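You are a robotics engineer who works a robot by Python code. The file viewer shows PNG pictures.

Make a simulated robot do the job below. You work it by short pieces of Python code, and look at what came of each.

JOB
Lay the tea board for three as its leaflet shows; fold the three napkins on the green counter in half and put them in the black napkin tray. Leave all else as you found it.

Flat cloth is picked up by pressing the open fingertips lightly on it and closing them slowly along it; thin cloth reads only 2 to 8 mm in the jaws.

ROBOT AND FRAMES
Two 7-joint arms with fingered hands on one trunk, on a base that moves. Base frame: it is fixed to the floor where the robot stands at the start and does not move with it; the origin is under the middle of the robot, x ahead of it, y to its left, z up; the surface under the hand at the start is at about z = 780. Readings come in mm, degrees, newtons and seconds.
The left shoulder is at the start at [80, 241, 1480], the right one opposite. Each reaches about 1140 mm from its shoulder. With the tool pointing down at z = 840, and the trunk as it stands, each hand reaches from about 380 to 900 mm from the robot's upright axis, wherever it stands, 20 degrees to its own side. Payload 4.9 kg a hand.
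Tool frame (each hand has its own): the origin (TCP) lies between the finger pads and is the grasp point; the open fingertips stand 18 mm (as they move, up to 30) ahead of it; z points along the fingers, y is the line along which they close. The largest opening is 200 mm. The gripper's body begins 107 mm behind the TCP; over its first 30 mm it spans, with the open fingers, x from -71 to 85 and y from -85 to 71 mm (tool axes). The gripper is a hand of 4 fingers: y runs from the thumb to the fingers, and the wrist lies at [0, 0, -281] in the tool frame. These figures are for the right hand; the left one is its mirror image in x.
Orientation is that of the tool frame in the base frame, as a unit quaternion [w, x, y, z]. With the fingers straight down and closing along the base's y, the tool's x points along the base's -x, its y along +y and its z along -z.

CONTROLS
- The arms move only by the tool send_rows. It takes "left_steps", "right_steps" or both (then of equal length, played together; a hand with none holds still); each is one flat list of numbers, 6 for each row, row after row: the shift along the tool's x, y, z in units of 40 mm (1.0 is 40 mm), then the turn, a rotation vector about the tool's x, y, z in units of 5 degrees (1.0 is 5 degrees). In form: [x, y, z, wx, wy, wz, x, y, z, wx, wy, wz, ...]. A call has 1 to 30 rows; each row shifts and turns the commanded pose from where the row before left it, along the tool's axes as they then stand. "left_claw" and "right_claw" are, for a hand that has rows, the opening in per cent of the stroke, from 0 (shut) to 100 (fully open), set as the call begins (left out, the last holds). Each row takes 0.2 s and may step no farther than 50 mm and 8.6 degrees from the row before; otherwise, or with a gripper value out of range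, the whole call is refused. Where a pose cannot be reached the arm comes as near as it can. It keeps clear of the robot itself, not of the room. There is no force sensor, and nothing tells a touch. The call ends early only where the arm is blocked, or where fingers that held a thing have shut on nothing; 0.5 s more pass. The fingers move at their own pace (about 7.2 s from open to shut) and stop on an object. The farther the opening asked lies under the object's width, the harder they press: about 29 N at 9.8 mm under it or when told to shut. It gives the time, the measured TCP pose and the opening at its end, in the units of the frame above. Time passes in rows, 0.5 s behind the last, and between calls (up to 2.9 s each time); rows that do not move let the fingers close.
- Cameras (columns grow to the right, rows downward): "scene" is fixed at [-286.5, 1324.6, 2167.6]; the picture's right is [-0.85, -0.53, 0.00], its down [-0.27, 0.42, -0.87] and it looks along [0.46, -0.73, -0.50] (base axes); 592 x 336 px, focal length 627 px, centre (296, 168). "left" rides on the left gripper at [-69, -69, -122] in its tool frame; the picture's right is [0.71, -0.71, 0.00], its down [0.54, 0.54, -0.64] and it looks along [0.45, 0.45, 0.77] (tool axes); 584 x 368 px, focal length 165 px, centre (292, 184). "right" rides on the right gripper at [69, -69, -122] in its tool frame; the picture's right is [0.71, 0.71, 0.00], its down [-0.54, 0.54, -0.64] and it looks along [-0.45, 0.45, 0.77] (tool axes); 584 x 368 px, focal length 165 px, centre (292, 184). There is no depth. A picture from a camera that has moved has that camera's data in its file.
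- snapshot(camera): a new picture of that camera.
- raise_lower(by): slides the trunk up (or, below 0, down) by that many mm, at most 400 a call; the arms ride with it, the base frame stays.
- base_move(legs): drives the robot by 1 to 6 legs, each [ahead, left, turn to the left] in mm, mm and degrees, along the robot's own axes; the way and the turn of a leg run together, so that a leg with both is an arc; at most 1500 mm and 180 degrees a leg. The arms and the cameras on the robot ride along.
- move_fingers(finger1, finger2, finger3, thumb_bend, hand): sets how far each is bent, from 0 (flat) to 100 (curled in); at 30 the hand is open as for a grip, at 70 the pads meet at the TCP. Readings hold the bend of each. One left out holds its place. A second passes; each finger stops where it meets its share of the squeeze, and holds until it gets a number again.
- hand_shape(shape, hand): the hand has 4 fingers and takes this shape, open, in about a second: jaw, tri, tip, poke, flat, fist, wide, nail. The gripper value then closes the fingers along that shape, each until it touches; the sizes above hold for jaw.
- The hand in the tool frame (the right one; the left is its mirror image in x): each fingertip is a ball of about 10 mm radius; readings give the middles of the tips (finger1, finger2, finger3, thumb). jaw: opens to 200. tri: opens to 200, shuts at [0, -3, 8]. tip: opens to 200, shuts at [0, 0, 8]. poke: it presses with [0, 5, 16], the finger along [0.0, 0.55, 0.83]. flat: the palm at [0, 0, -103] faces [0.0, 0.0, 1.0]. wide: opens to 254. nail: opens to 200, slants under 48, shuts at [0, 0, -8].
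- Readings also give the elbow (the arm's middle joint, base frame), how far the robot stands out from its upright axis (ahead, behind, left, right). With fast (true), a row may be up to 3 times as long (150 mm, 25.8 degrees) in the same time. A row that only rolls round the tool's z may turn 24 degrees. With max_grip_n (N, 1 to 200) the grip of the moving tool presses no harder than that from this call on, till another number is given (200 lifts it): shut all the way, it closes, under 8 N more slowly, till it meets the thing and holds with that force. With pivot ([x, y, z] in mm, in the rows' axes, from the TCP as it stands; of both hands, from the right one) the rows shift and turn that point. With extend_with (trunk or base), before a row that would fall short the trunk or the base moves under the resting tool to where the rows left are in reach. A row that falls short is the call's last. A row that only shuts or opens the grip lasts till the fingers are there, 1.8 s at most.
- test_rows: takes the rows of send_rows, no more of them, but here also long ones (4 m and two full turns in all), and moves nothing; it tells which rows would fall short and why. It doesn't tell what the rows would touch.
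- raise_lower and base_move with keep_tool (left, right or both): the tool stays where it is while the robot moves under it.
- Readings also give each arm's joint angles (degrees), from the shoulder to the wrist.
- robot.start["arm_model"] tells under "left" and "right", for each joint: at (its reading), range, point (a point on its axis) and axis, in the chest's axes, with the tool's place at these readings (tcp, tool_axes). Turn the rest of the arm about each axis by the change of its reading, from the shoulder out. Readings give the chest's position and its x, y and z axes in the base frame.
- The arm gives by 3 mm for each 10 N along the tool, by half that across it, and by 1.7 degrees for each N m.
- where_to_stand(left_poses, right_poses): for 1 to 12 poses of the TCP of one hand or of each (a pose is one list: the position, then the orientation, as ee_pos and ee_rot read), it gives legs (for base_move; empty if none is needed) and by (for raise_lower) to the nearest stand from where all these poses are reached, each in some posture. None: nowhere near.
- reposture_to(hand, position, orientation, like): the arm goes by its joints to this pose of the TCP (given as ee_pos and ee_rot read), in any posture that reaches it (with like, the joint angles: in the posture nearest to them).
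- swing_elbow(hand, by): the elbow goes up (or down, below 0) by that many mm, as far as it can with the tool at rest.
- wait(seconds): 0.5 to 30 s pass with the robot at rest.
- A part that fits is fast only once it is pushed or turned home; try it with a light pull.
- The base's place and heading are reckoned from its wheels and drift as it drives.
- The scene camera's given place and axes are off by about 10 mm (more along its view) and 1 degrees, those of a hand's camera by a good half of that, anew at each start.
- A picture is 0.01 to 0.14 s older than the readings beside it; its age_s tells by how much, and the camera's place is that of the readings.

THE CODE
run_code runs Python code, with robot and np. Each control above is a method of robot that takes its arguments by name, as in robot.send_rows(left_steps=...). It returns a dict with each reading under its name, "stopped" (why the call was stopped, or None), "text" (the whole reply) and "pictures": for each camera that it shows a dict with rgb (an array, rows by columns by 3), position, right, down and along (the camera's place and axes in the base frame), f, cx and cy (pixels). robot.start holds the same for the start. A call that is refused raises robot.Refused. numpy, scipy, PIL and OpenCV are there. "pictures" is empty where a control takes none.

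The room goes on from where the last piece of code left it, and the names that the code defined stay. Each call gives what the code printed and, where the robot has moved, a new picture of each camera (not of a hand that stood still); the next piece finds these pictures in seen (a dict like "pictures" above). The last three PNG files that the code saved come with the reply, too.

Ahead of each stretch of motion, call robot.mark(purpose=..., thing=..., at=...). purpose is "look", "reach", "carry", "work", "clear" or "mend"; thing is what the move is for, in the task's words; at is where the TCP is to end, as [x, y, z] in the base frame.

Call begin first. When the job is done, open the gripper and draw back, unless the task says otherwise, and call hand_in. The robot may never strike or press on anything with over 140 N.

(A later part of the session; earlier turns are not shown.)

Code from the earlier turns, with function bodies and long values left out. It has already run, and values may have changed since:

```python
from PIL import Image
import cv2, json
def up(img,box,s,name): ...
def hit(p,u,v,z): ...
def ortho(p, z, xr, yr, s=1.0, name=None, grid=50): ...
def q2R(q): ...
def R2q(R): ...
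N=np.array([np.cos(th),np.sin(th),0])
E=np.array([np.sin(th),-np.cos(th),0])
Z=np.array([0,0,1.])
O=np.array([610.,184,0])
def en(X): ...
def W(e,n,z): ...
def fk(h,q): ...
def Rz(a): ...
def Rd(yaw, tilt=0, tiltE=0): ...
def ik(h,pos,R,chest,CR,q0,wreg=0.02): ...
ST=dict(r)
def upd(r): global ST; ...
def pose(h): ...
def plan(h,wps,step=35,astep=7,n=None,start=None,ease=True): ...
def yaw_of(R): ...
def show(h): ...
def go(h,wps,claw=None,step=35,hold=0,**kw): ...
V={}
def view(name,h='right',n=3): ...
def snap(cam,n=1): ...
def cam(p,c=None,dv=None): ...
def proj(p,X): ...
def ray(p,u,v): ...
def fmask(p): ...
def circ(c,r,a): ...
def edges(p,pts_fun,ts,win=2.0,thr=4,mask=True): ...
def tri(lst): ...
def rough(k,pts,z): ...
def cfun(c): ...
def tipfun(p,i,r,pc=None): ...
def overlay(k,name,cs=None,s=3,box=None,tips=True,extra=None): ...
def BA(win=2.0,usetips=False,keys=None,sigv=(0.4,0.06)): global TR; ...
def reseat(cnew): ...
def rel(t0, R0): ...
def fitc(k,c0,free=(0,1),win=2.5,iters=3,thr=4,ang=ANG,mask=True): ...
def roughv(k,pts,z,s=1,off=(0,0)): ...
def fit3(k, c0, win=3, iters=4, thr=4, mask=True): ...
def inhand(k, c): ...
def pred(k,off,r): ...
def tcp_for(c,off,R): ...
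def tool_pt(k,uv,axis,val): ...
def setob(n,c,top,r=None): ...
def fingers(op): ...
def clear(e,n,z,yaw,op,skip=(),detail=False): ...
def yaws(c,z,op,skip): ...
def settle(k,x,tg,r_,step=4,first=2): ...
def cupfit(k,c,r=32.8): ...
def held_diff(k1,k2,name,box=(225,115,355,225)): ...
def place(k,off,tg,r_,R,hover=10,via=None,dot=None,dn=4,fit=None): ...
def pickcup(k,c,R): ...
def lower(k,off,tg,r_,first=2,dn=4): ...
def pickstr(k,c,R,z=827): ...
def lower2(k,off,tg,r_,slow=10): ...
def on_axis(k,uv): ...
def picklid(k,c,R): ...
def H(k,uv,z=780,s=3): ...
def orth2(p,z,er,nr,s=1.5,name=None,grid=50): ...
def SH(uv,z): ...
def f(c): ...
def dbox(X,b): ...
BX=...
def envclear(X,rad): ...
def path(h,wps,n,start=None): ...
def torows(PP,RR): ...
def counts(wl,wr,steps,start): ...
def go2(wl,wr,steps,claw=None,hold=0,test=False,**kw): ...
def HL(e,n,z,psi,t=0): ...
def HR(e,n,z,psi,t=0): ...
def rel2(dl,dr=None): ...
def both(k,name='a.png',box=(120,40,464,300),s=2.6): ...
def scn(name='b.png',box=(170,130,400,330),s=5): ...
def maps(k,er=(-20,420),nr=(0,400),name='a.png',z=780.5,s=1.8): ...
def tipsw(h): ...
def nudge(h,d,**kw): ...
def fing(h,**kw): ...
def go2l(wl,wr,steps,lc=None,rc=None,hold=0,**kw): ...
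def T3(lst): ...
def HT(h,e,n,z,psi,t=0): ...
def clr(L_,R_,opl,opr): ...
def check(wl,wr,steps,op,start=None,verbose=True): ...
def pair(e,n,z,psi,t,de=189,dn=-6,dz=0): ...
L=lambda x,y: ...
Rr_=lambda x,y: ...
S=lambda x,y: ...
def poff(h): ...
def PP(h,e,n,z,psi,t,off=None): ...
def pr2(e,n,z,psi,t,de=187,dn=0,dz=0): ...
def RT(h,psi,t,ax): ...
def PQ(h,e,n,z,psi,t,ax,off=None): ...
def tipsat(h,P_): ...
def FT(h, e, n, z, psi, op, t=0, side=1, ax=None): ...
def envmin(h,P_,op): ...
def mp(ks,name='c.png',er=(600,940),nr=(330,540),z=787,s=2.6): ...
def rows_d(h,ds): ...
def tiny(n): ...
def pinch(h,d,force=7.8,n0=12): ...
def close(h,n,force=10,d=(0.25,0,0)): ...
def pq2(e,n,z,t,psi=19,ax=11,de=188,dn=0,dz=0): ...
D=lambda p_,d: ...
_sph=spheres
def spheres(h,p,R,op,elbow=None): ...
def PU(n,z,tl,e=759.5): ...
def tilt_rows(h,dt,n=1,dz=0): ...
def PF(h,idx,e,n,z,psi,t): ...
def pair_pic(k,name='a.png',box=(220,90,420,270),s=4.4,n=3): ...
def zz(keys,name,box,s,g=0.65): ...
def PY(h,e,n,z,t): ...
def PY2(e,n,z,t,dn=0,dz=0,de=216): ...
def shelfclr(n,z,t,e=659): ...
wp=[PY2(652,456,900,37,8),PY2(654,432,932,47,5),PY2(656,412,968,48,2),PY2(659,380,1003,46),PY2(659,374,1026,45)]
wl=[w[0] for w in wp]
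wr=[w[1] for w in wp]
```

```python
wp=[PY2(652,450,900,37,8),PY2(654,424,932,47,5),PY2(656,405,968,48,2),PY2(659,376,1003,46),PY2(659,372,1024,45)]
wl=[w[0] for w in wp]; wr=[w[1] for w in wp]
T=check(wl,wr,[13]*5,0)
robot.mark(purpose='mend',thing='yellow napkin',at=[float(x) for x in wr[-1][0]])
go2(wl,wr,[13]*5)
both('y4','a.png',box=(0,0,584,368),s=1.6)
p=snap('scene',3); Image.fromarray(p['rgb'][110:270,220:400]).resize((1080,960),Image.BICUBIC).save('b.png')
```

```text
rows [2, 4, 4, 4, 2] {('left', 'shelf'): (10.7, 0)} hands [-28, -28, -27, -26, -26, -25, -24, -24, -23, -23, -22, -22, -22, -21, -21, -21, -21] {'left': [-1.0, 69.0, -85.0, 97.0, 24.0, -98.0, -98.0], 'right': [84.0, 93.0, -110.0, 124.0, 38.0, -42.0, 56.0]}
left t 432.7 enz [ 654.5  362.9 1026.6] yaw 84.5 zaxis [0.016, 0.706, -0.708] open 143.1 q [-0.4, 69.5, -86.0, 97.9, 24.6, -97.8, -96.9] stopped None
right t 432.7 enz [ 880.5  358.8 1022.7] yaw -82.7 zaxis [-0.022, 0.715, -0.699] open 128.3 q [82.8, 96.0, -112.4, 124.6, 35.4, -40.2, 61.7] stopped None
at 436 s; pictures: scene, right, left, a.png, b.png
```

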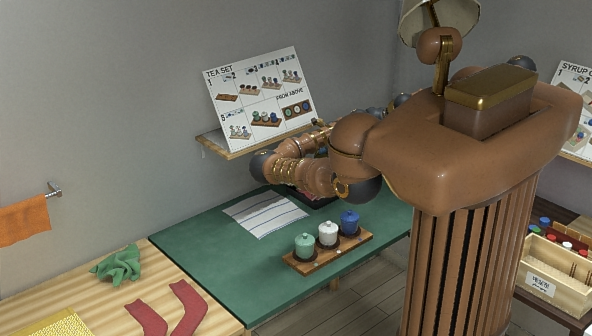

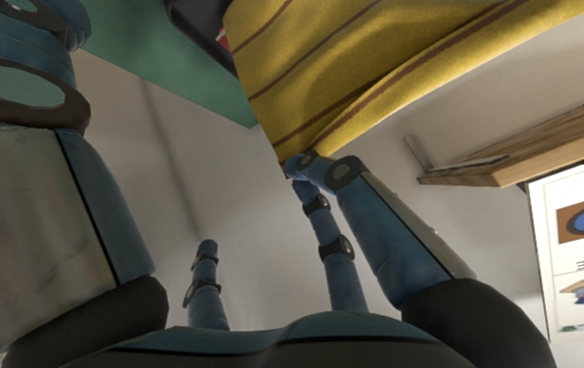

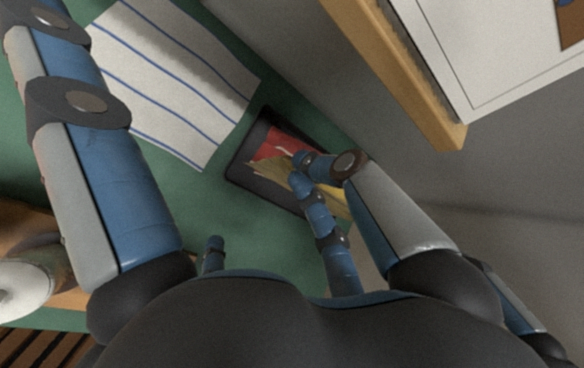

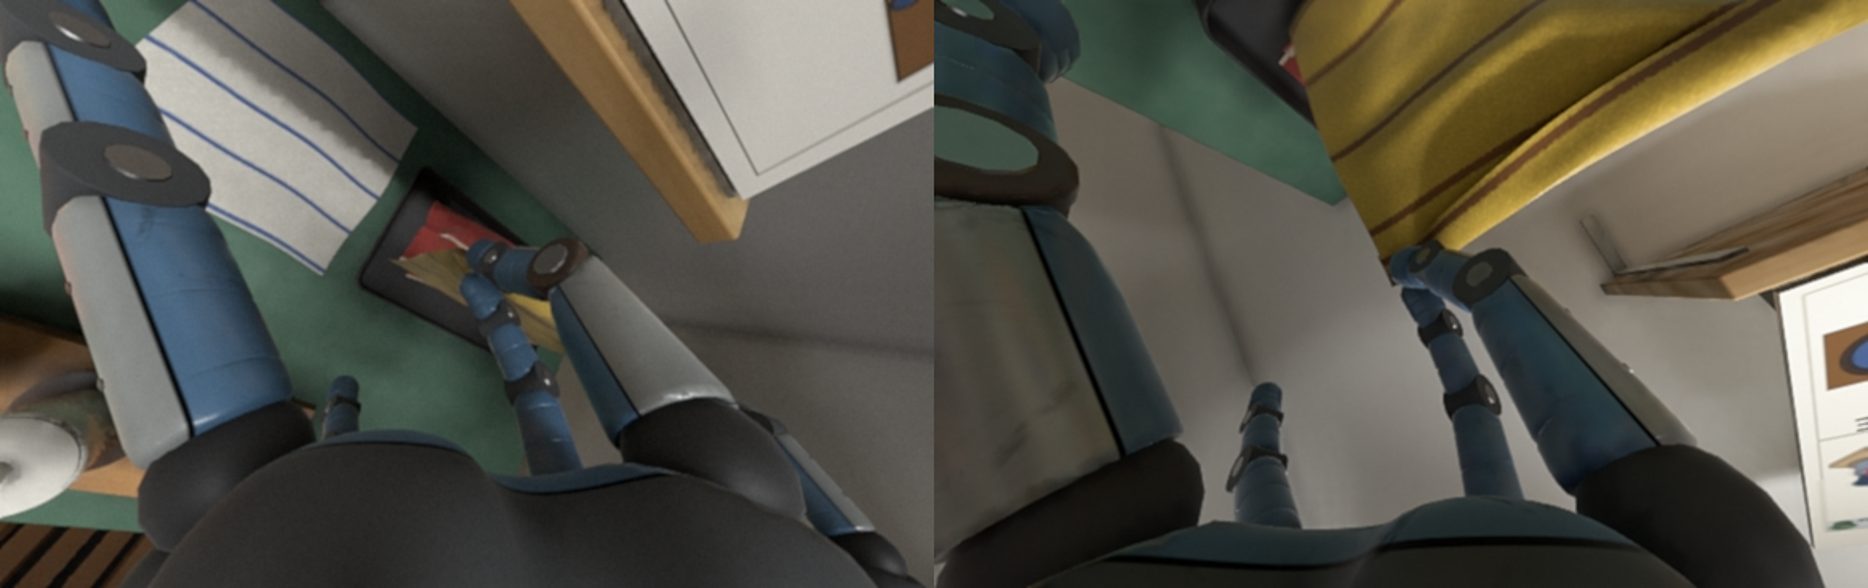

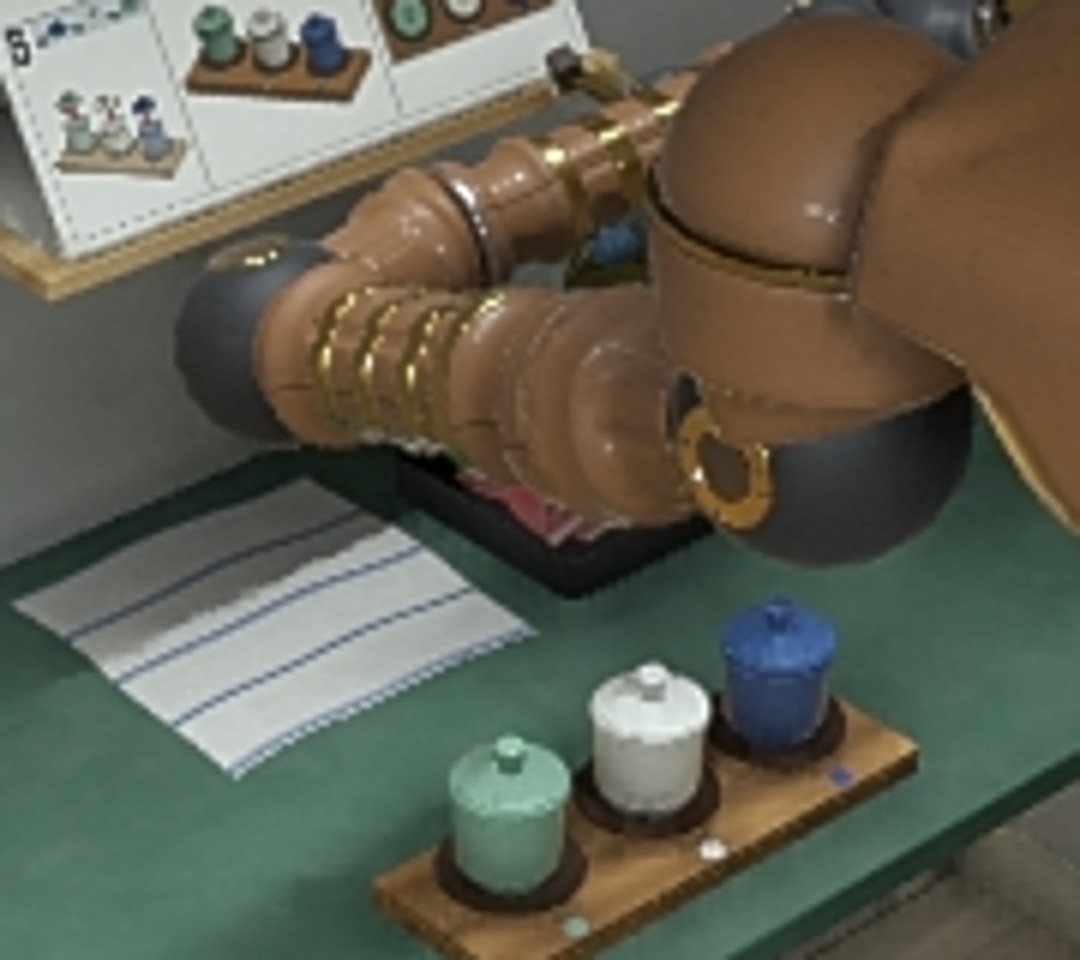

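```python
def vmap(p,n,er,zr,s=2.5):
    es=np.arange(er[0],er[1],1/s); zs=np.arange(zr[1],zr[0],-1/s); Ee,Zz=np.meshgrid(es,zs)
    Pp=O+Ee[...,None]*E+n*N+Zz[...,None]*Z
    uv=proj(p,Pp).astype(np.float32); uv[(Pp-p['position'])@p['along']<=1]=-100
    im=np.ascontiguousarray(cv2.remap(p['rgb'],uv[...,0]-.5,uv[...,1]-.5,cv2.INTER_CUBIC)); im=(255*(im/255.)**0.7).astype(np.uint8)
    for z in range(int(np.ceil(zr[0]/25))*25,zr[1],25):
        r=int((zr[1]-z)*s); cv2.line(im,(0,r),(im.shape[1],r),(0,200,200),1); cv2.putText(im,str(z),(2,r-2),0,0.45,(255,0,255),1)
    for e in range(int(np.ceil(er[0]/50))*50,er[1],50):
        c=int((e-er[0])*s); cv2.line(im,(c,0),(c,im.shape[0]),(0,200,200),1); cv2.putText(im,str(e),(c+2,12),0,0.45,(255,0,255),1)
    return im
Image.fromarray(vmap(cam(V['y4R']),375,(620,930),(770,1060),3)).save('a.png')
zz(['y4L'],'b.png',(215,95,365,245),7)
mp(['y4L'],'c.png',er=(600,940),nr=(320,540),z=789,s=3)
print(en(np.array(ST['left_elbow'])),en(np.array(ST['right_elbow'])),en(V['y4R']['position']),en(V['y4L']['position']))
print(tipsw('left'),tipsw('right'))
```

```text
[ 232.5  165.3 1196. ] [1109.9 -156.4 1381. ] [ 826.1  215.9 1052.4] [ 591.4  331.3 1165.8]
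[[ 501.1  362.3 1052.8]
 [ 638.4  257.6  935.5]
 [ 664.3  364.9 1018. ]
 [ 656.3  377.6 1028.3]] [[ 872.8  363.8 1016.5]
 [ 878.5  378.8 1028.9]
 [1019.   369.1 1043.1]
 [ 903.5  252.   930.9]]
at 436 s; pictures: a.png, b.png, c.png
```

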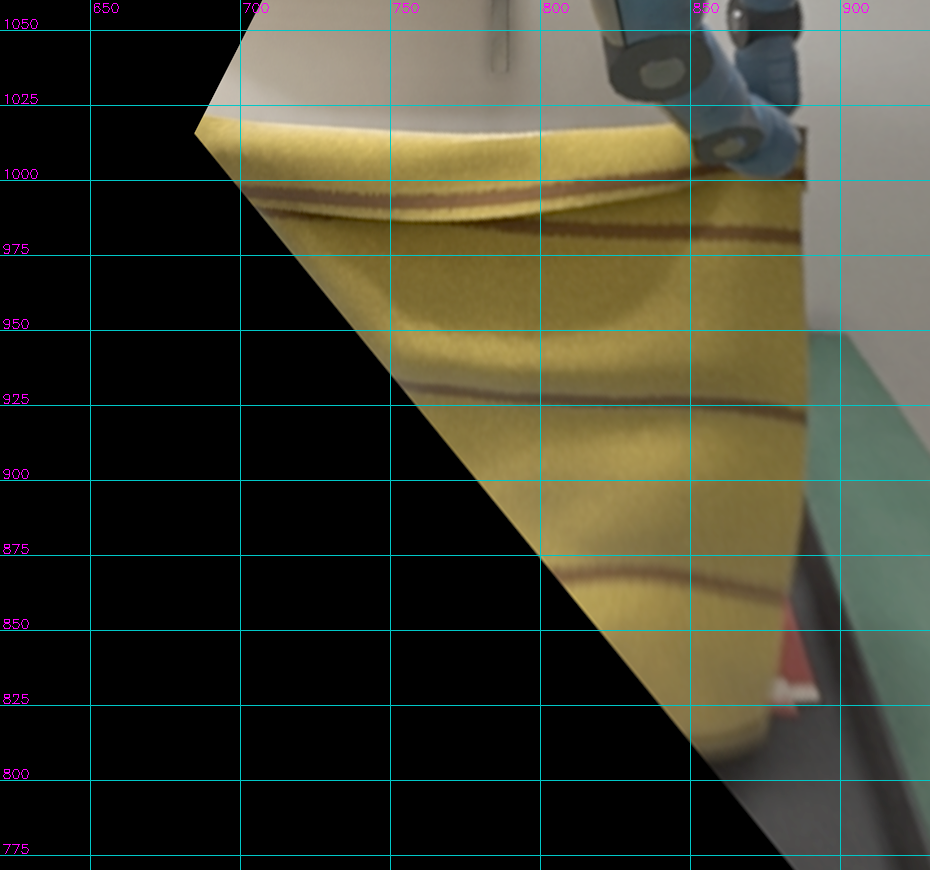

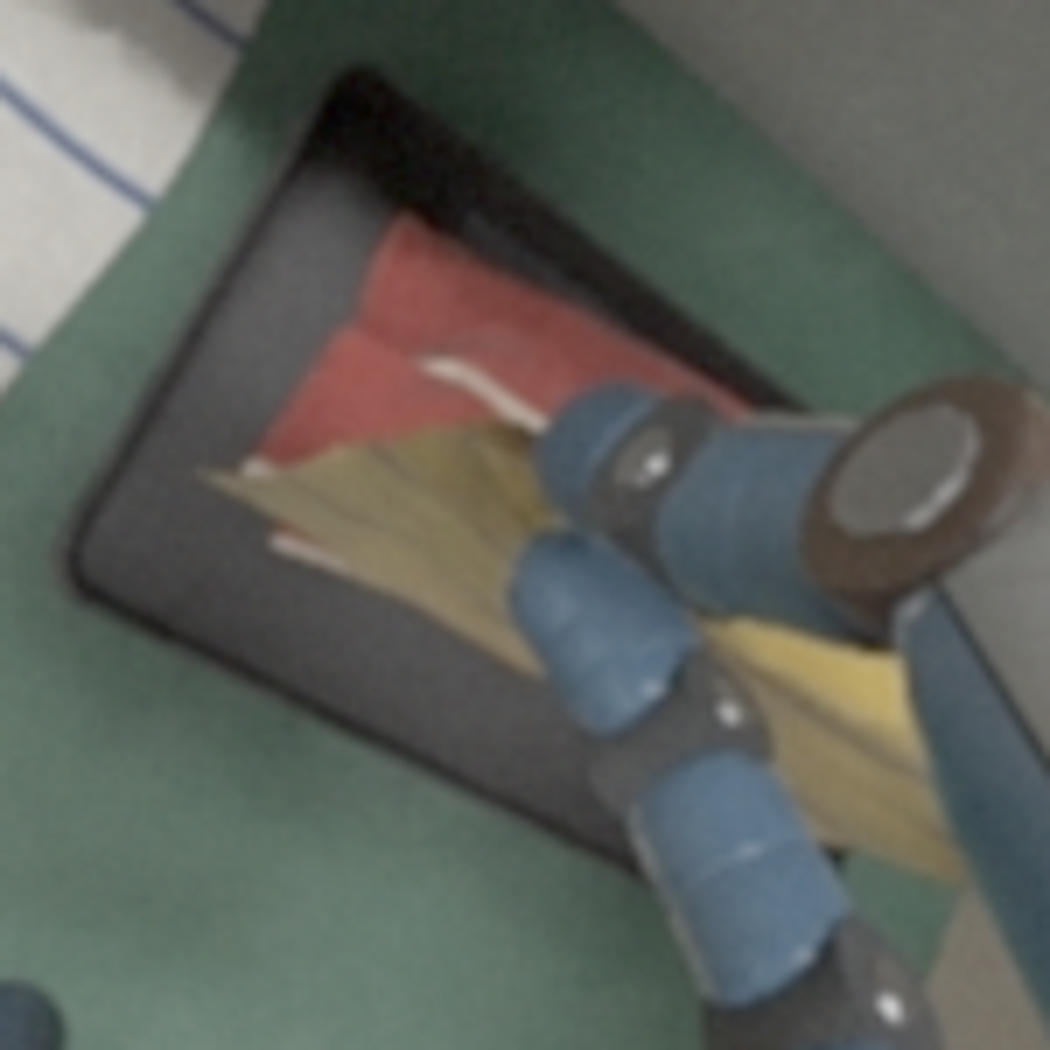

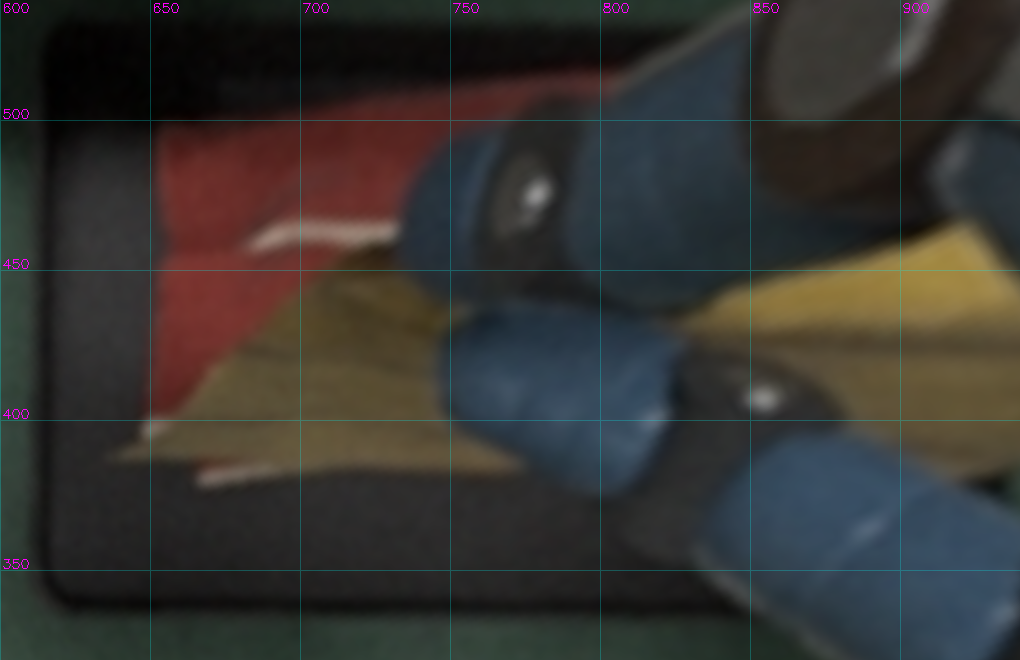

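```python
wp=[PY2(658,371,1008,46),PY2(657,394,986,48),PY2(656,420,960,50),PY2(656,434,940,50),PY2(656,466,918,47)]
wl=[w[0] for w in wp]; wr=[w[1] for w in wp]
T=check(wl,wr,[11]*5,0)
for a,b in zip(wl,wr): print(np.round(tipsat('left',a)[1]).tolist(),np.round(tipsat('right',b)[3]).tolist())
robot.mark(purpose='carry',thing='yellow napkin',at=[float(x) for x in wr[-1][0]])
go2(wl,wr,[11]*5)
both('y5','a.png',box=(120,0,584,300),s=2)
mp(['y5L','y5R'],'c.png',er=(600,940),nr=(330,540),z=790,s=2.6)
```

```text
rows [2, 3, 4, 3, 4] {('left', 'shelf'): (6.9, 14)} hands [-20, -20, -21, -21, -21, -21, -21, -21, -21, -21, -21, -21, -21, -21, -21, -21, -21] {'left': [-3.0, 66.0, -90.0, 78.0, 20.0, -79.0, -99.0], 'right': [72.0, 83.0, -116.0, 104.0, 28.0, -35.0, 60.0]}
[636.0, 259.0, 918.0] [902.0, 253.0, 914.0]
[635.0, 285.0, 892.0] [901.0, 280.0, 888.0]
[634.0, 314.0, 863.0] [900.0, 309.0, 858.0]
[634.0, 328.0, 843.0] [900.0, 323.0, 838.0]
[634.0, 355.0, 826.0] [900.0, 350.0, 822.0]
left t 439.2 enz [649.7 457.8 919.5] yaw 84.8 zaxis [0.016, 0.727, -0.686] open 142.7 q [-1.7, 65.6, -90.1, 79.3, 19.0, -80.0, -98.9] stopped None
right t 439.2 enz [877.  453.5 918. ] yaw -83.1 zaxis [-0.022, 0.739, -0.674] open 128.3 q [72.4, 83.3, -115.7, 105.8, 27.1, -36.2, 60.9] stopped None
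at 442 s; pictures: scene, right, left, a.png, c.png
```

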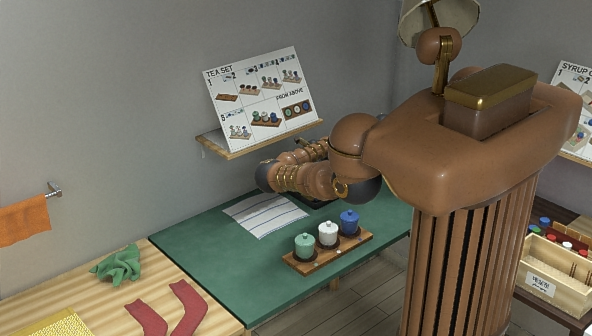

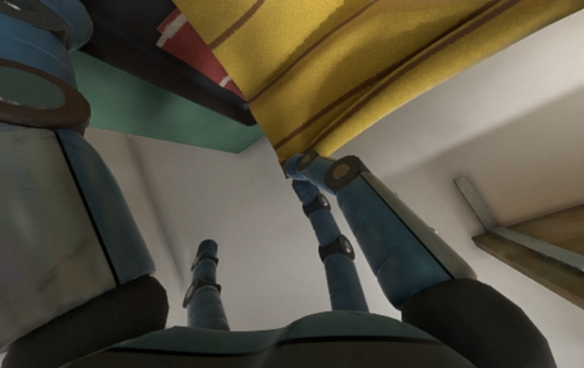

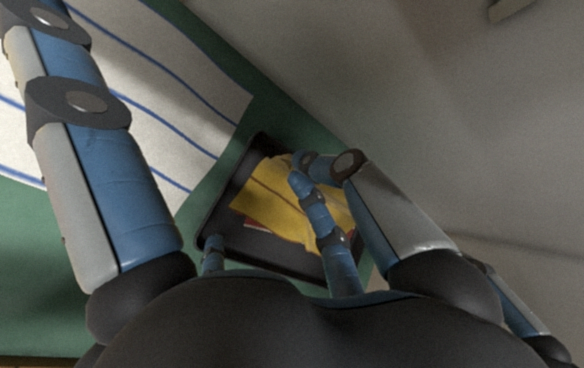

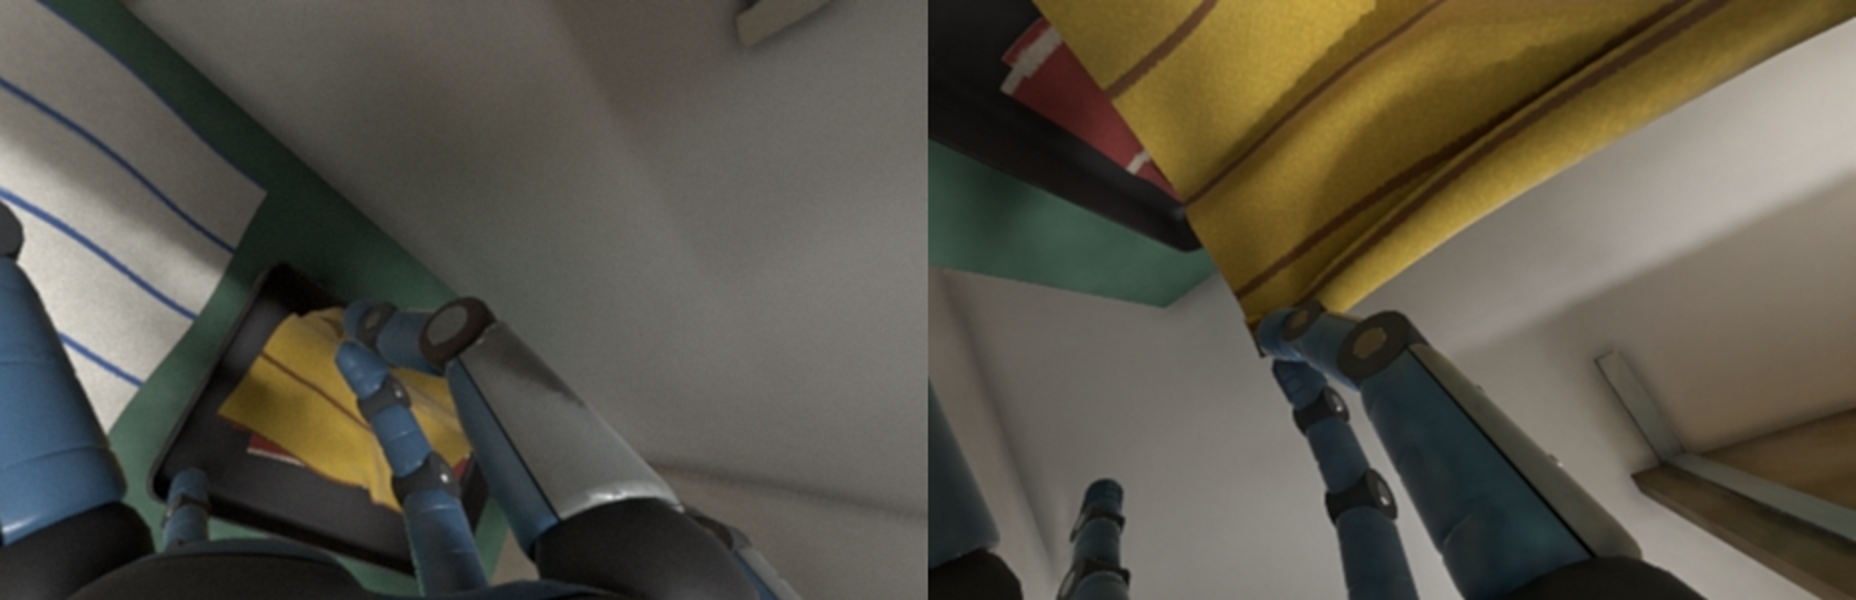

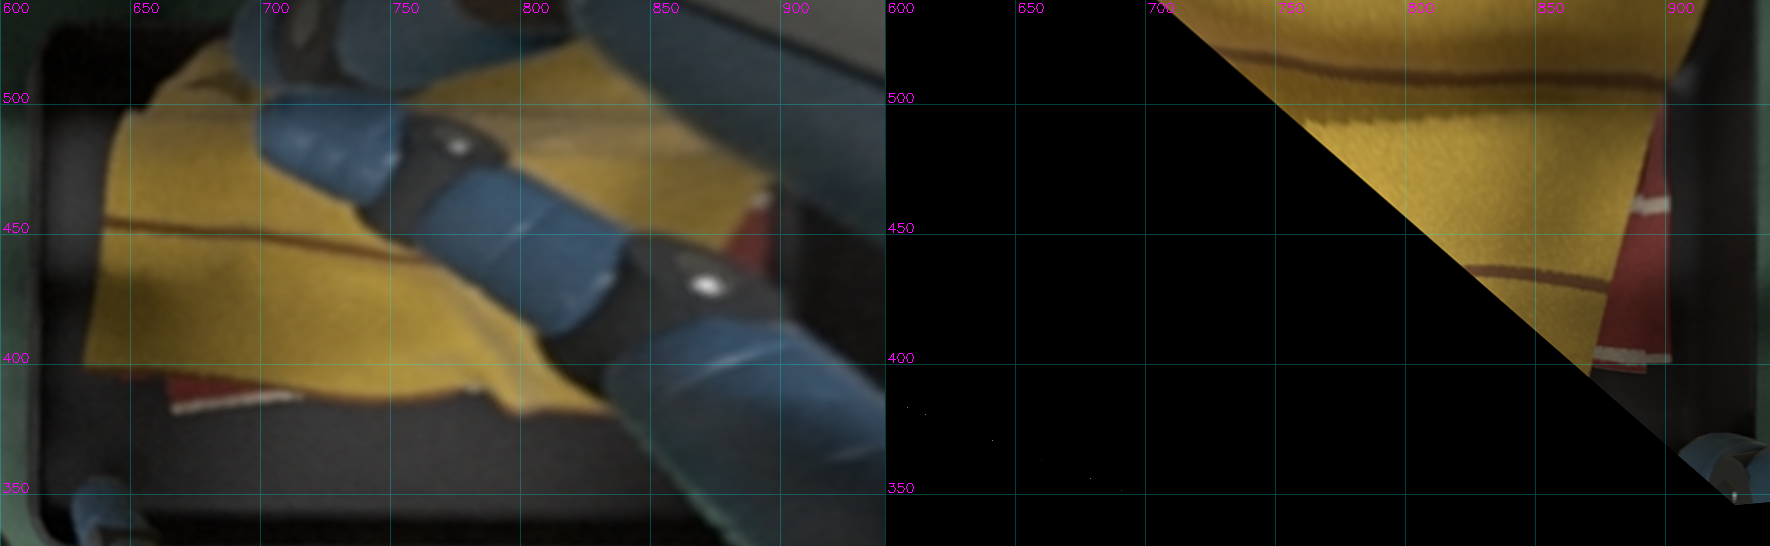

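```python
wl=[PY('left',656,480,905,42),PY('left',656,492,890,36)]
wr=[PY('right',870,504,915,46),PY('right',868,528,908,42)]
T=check(wl,wr,[10]*2,0)
for a,b in zip(wl,wr): print(np.round(tipsat('left',a)[1]).tolist(),np.round(tipsat('right',b)[3]).tolist())
robot.mark(purpose='work',thing='yellow napkin',at=[float(x) for x in wr[-1][0]])
go2(wl,wr,[10]*2)
both('y6','a.png',box=(120,0,584,300),s=2)
mp(['y6L','y6R'],'c.png',er=(600,940),nr=(330,540),z=790,s=2.6)
```

```text
rows [4, 3] {('left', 'shelf'): (14.8, 0)} hands [-21, -26, -29, -25, -20, -16, -12, -8] {'left': [-6.0, 67.0, -85.0, 66.0, 32.0, -74.0, -109.0], 'right': [61.0, 88.0, -119.0, 92.0, 43.0, -31.0, 56.0]}
[634.0, 362.0, 823.0] [898.0, 386.0, 821.0]
[634.0, 366.0, 821.0] [896.0, 404.0, 823.0]
left t 444.7 enz [650.7 483.4 894.8] yaw 83.6 zaxis [0.017, 0.588, -0.809] open 142.7 q [-4.6, 67.1, -86.1, 68.3, 31.9, -74.8, -108.3] stopped None
right t 444.7 enz [873.  515.8 908.1] yaw -82.5 zaxis [-0.021, 0.674, -0.738] open 128.3 q [61.2, 88.5, -118.3, 93.7, 42.6, -31.7, 56.2] stopped None
at 445 s; pictures: scene, right, left, a.png, c.png
```

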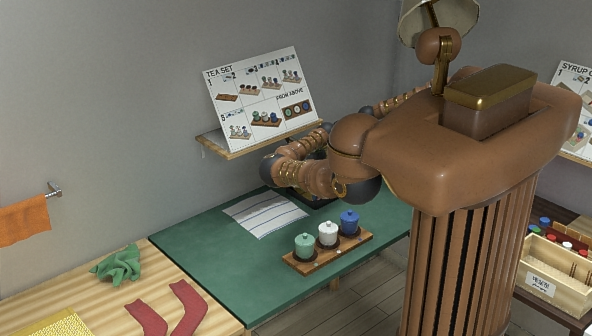

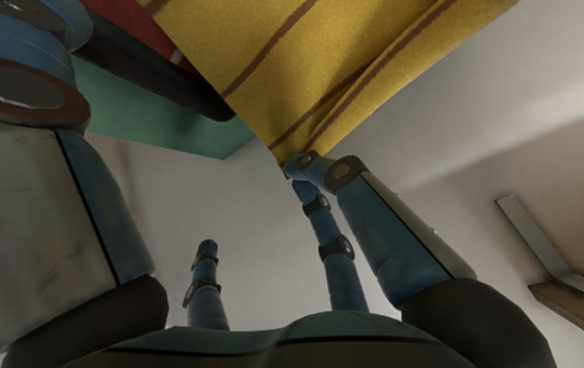

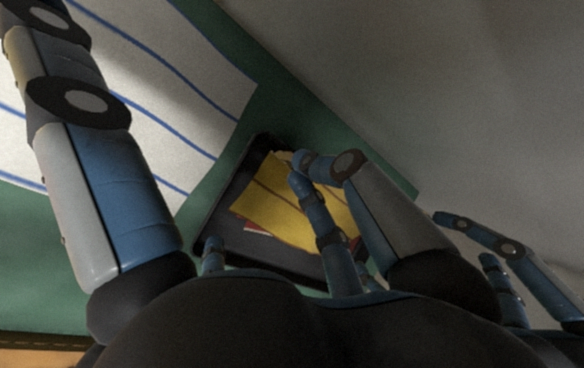

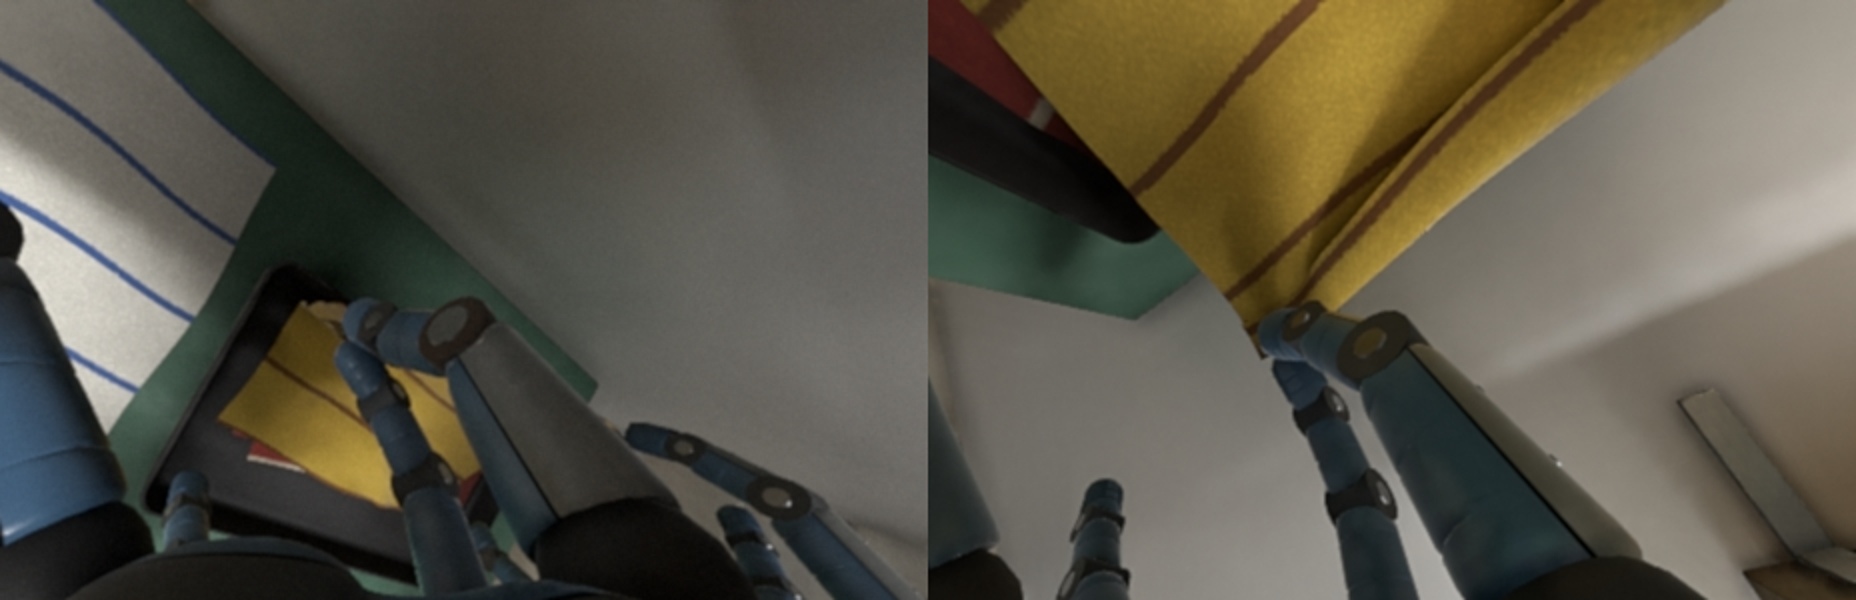

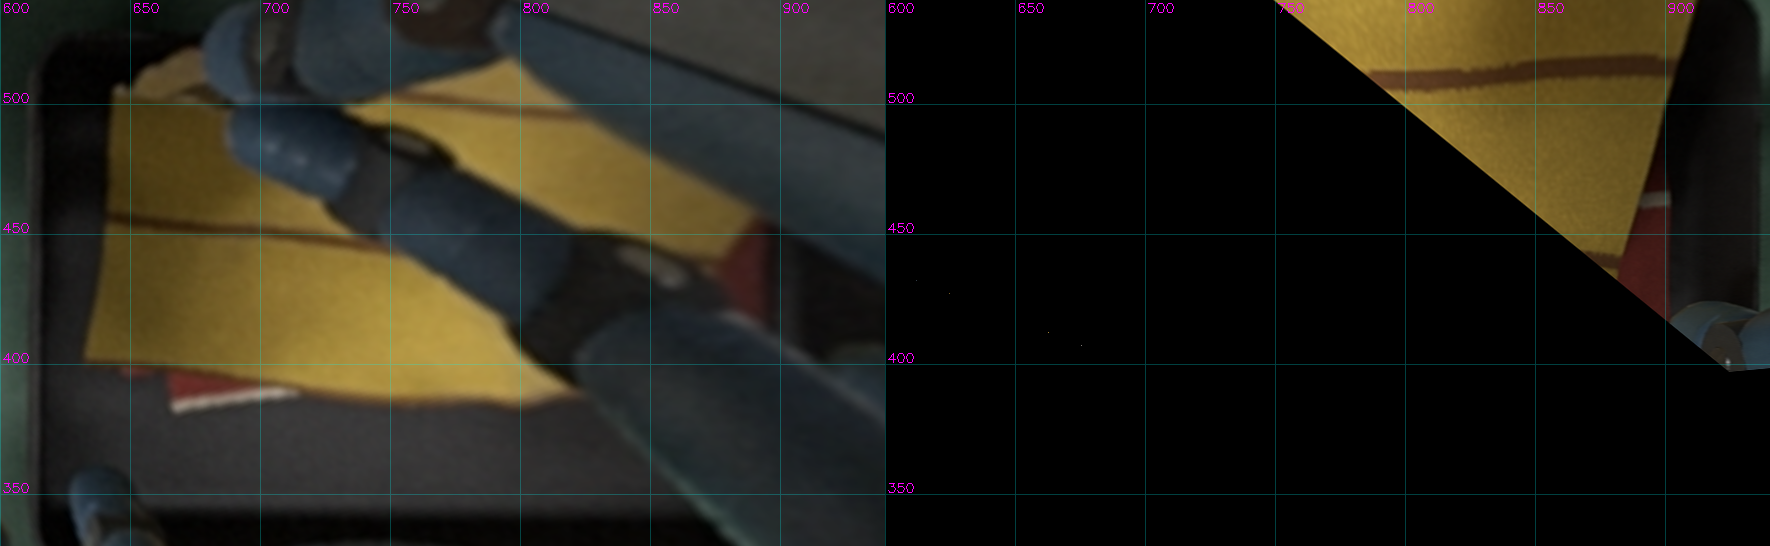

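```python
wl=[PY('left',656,505,871,35)]
wr=[PY('right',871,514,877,34)]
T=check(wl,wr,[8],0)
for a,b in zip(wl,wr): print(np.round(tipsat('left',a)[1]).tolist(),np.round(tipsat('right',b)[3]).tolist())
robot.mark(purpose='work',thing='yellow napkin',at=[float(x) for x in wr[-1][0]])
go2(wl,wr,[8])
both('y7','a.png',box=(120,0,584,300),s=2)
mp(['y7L','y7R'],'c.png',er=(600,940),nr=(330,540),z=790,s=2.6)
```

```text
rows [5] {('left', 'shelf'): (14.3, 5)} hands [-7, -11, -16, -20, -24, -29] {'left': [-7.0, 67.0, -85.0, 61.0, 34.0, -71.0, -111.0], 'right': [57.0, 92.0, -124.0, 89.0, 59.0, -29.0, 48.0]}
[634.0, 377.0, 804.0] [899.0, 379.0, 810.0]
left t 446.3 enz [651.  497.9 875.5] yaw 84.0 zaxis [0.015, 0.569, -0.822] open 142.7 q [-6.5, 66.6, -85.1, 62.4, 33.1, -71.7, -110.3] stopped None
right t 446.3 enz [876.8 501.7 879.5] yaw -81.9 zaxis [-0.022, 0.566, -0.824] open 128.3 q [57.1, 92.0, -123.4, 90.1, 57.8, -30.1, 48.7] stopped None
at 449 s; pictures: scene, right, left, a.png, c.png
```

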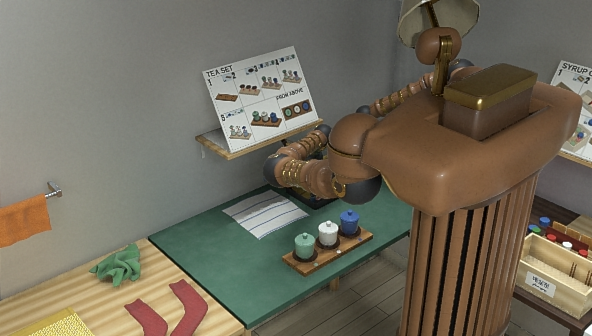

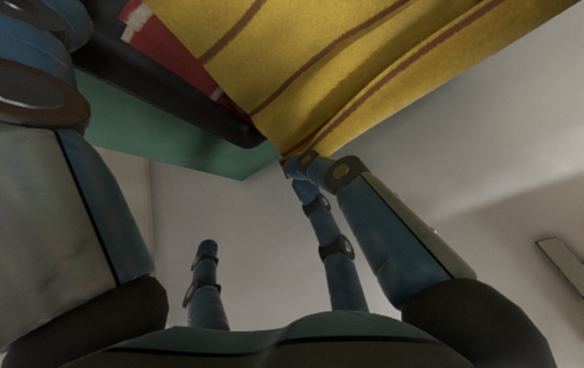

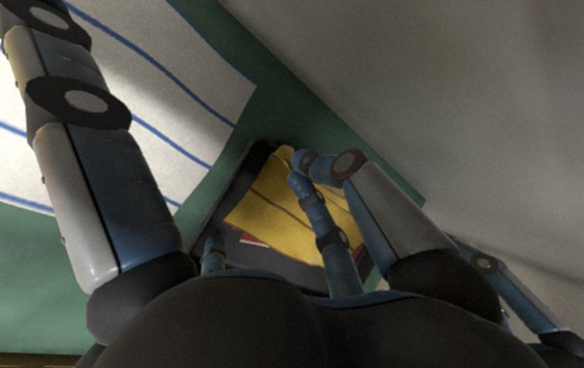

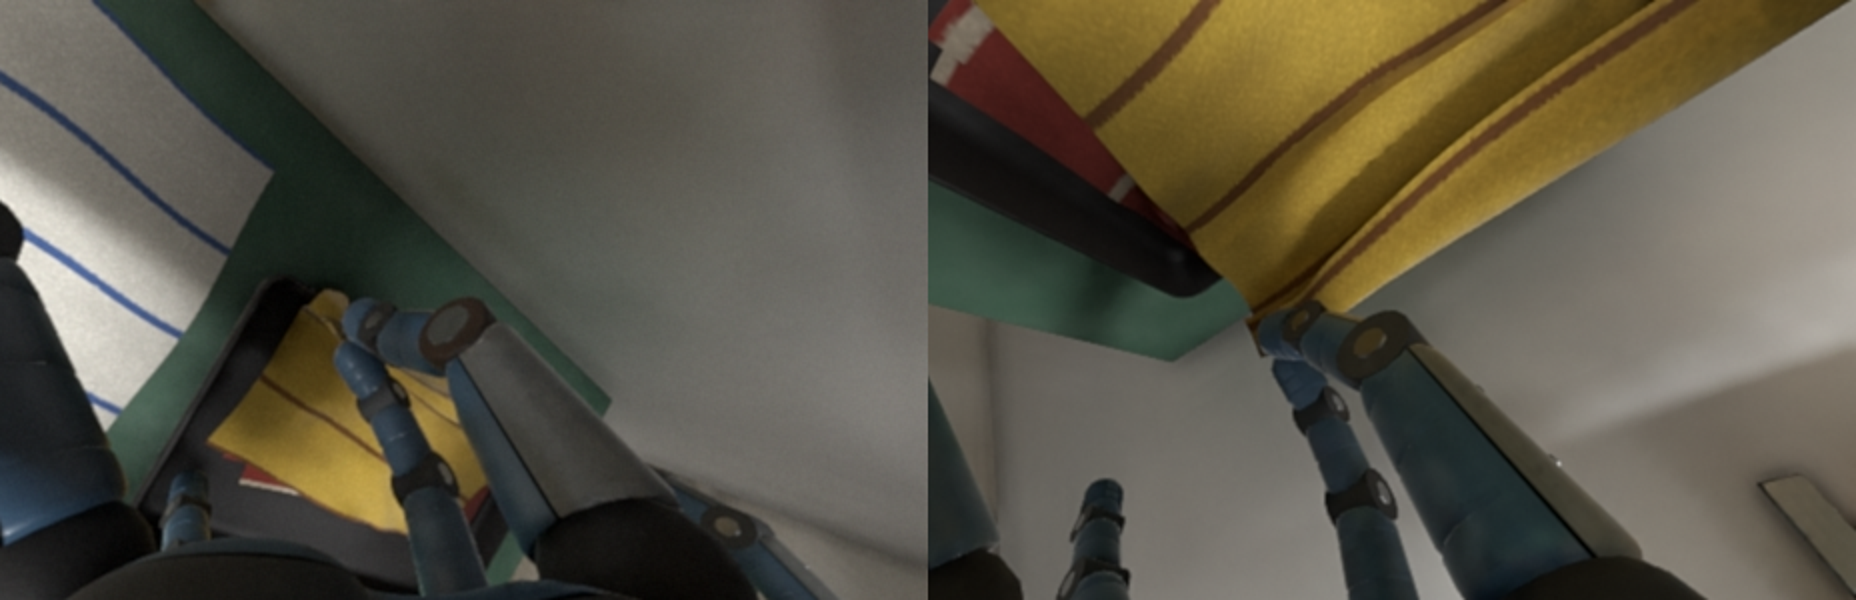

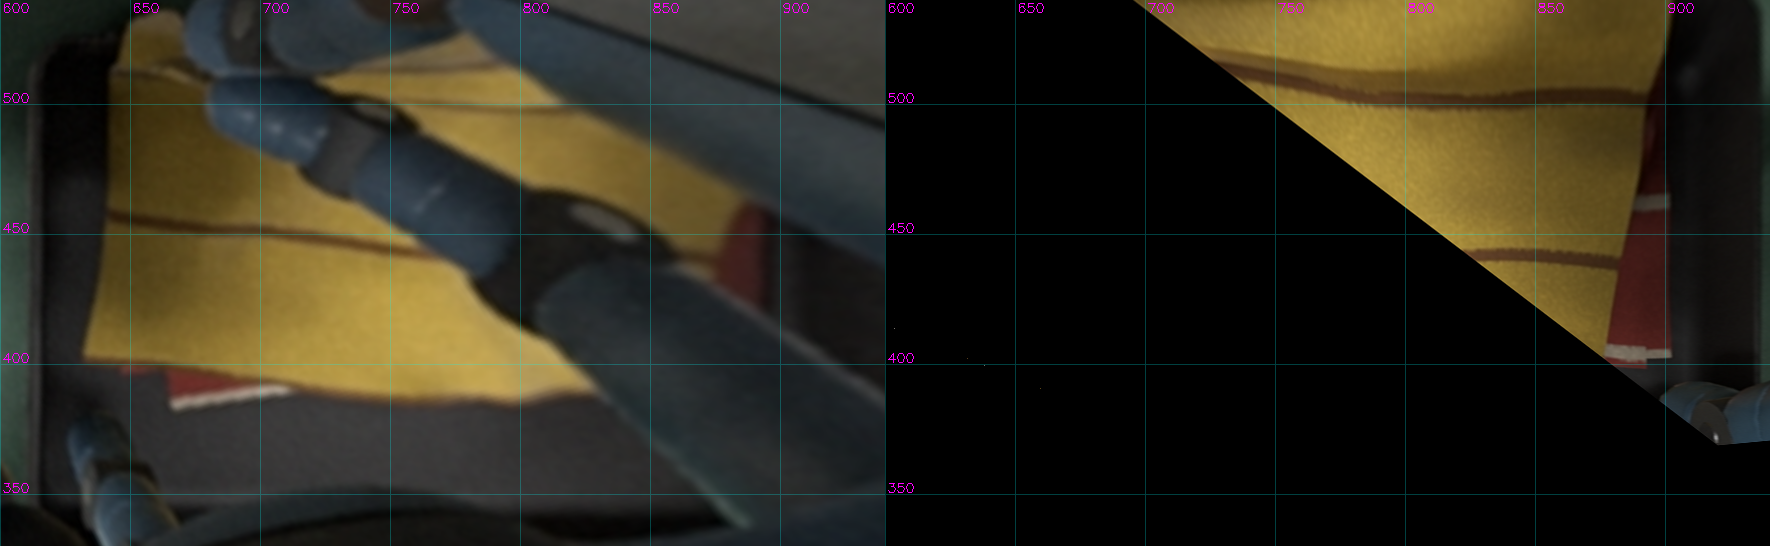

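```python
wl=[PY('left',*a) for a in[(655,491,876,32),(654,470,872,27),(653,450,852,21),(652,433,829,17),(651,421,812,13)]]
wr=[PY('right',*a) for a in[(870,494,880,30),(869,467,874,24),(868,441,856,18),(866,418,830,13),(865,405,812,10)]]
T=check(wl,wr,[9]*5,0)
for a,b in zip(wl,wr): print(np.round(tipsat('left',a)[1]).tolist(),np.round(tipsat('right',b)[3]).tolist())
for h,i in(('left',1),('right',3)):
    X=np.array([tipsat(h,(p,R))[i] for p,R in zip(*T[h])]); print(h,{k:round(float(np.min(dbox(X,b)))-10,1) for k,b in BX.items() if k.startswith('tr')})
```

```text
rows [3, 4, 4, 4, 3] {('left', 'shelf'): (13.0, 2), ('left', 'trL'): (14.5, 18), ('right', 'trN'): (11.7, 18), ('left', 'trN'): (23.0, 18)} hands [-29, -29, -28, -27, -26, -25, -24, -22, -21, -19, -18, -16, -15, -14, -12, -11, -10, -9, -9] {'left': [-9.0, 64.0, -79.0, 56.0, 51.0, -78.0, -121.0], 'right': [54.0, 93.0, -128.0, 88.0, 89.0, -43.0, 27.0]}
[633.0, 360.0, 816.0] [898.0, 355.0, 822.0]
[632.0, 334.0, 824.0] [897.0, 323.0, 831.0]
[631.0, 310.0, 818.0] [896.0, 293.0, 829.0]
[630.0, 291.0, 805.0] [894.0, 268.0, 816.0]
[629.0, 278.0, 798.0] [893.0, 255.0, 805.0]
left {'trN': 1.5, 'trF': 130.9, 'trL': 6.3, 'trR': 267.8}
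right {'trN': 5.9, 'trF': 129.9, 'trL': 269.9, 'trR': 3.8}
at 449 s; pictures: none, as the robot has not moved
```

```python
wl=[PY('left',*a) for a in[(655,494,880,31),(654,471,875,25.5),(653,450,854,20),(652,433,830,16.5),(651,422,814,13)]]
wr=[PY('right',*a) for a in[(869,497,882,30),(868,468,876,23),(867,441,856,17),(866,418,830,13),(865,406,814,10)]]
T=check(wl,wr,[9]*5,0)
for h,i in(('left',1),('right',3)):
    X=np.array([tipsat(h,(p,R))[i] for p,R in zip(*T[h])]); print(h,{k:round(float(np.min(dbox(X,b)))-10,1) for k,b in BX.items() if k.startswith('tr')})
robot.mark(purpose='work',thing='yellow napkin',at=[float(x) for x in wr[-1][0]])
go2(wl,wr,[9]*5)
both('y8','a.png',box=(120,0,584,300),s=2)
mp(['y8L','y8R'],'c.png',er=(600,940),nr=(330,540),z=793,s=2.6)
```

```text
rows [2, 4, 4, 4, 3] {('left', 'shelf'): (4.6, 2), ('left', 'trL'): (15.2, 17), ('right', 'trN'): (13.9, 17)} hands [-29, -28, -25, -24, -23, -22, -21, -20, -19, -17, -16, -15, -13, -12, -10, -10, -9, -9] {'left': [-9.0, 64.0, -79.0, 56.0, 51.0, -78.0, -121.0], 'right': [54.0, 93.0, -128.0, 88.0, 89.0, -43.0, 27.0]}
left {'trN': 7.9, 'trF': 130.9, 'trL': 6.9, 'trR': 267.8}
right {'trN': 9.1, 'trF': 129.9, 'trL': 269.2, 'trR': 3.8}
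left t 453.9 enz [645.8 415.6 821.3] yaw 83.5 zaxis [0.011, 0.214, -0.977] open 142.7 q [-8.1, 63.6, -79.1, 57.9, 50.7, -78.5, -120.5] stopped None
right t 453.9 enz [869.5 395.7 820.3] yaw -81.0 zaxis [-0.016, 0.177, -0.984] open 127.9 q [54.9, 91.9, -125.7, 88.9, 86.1, -45.3, 27.9] stopped None
at 455 s; pictures: scene, right, left, a.png, c.png
```

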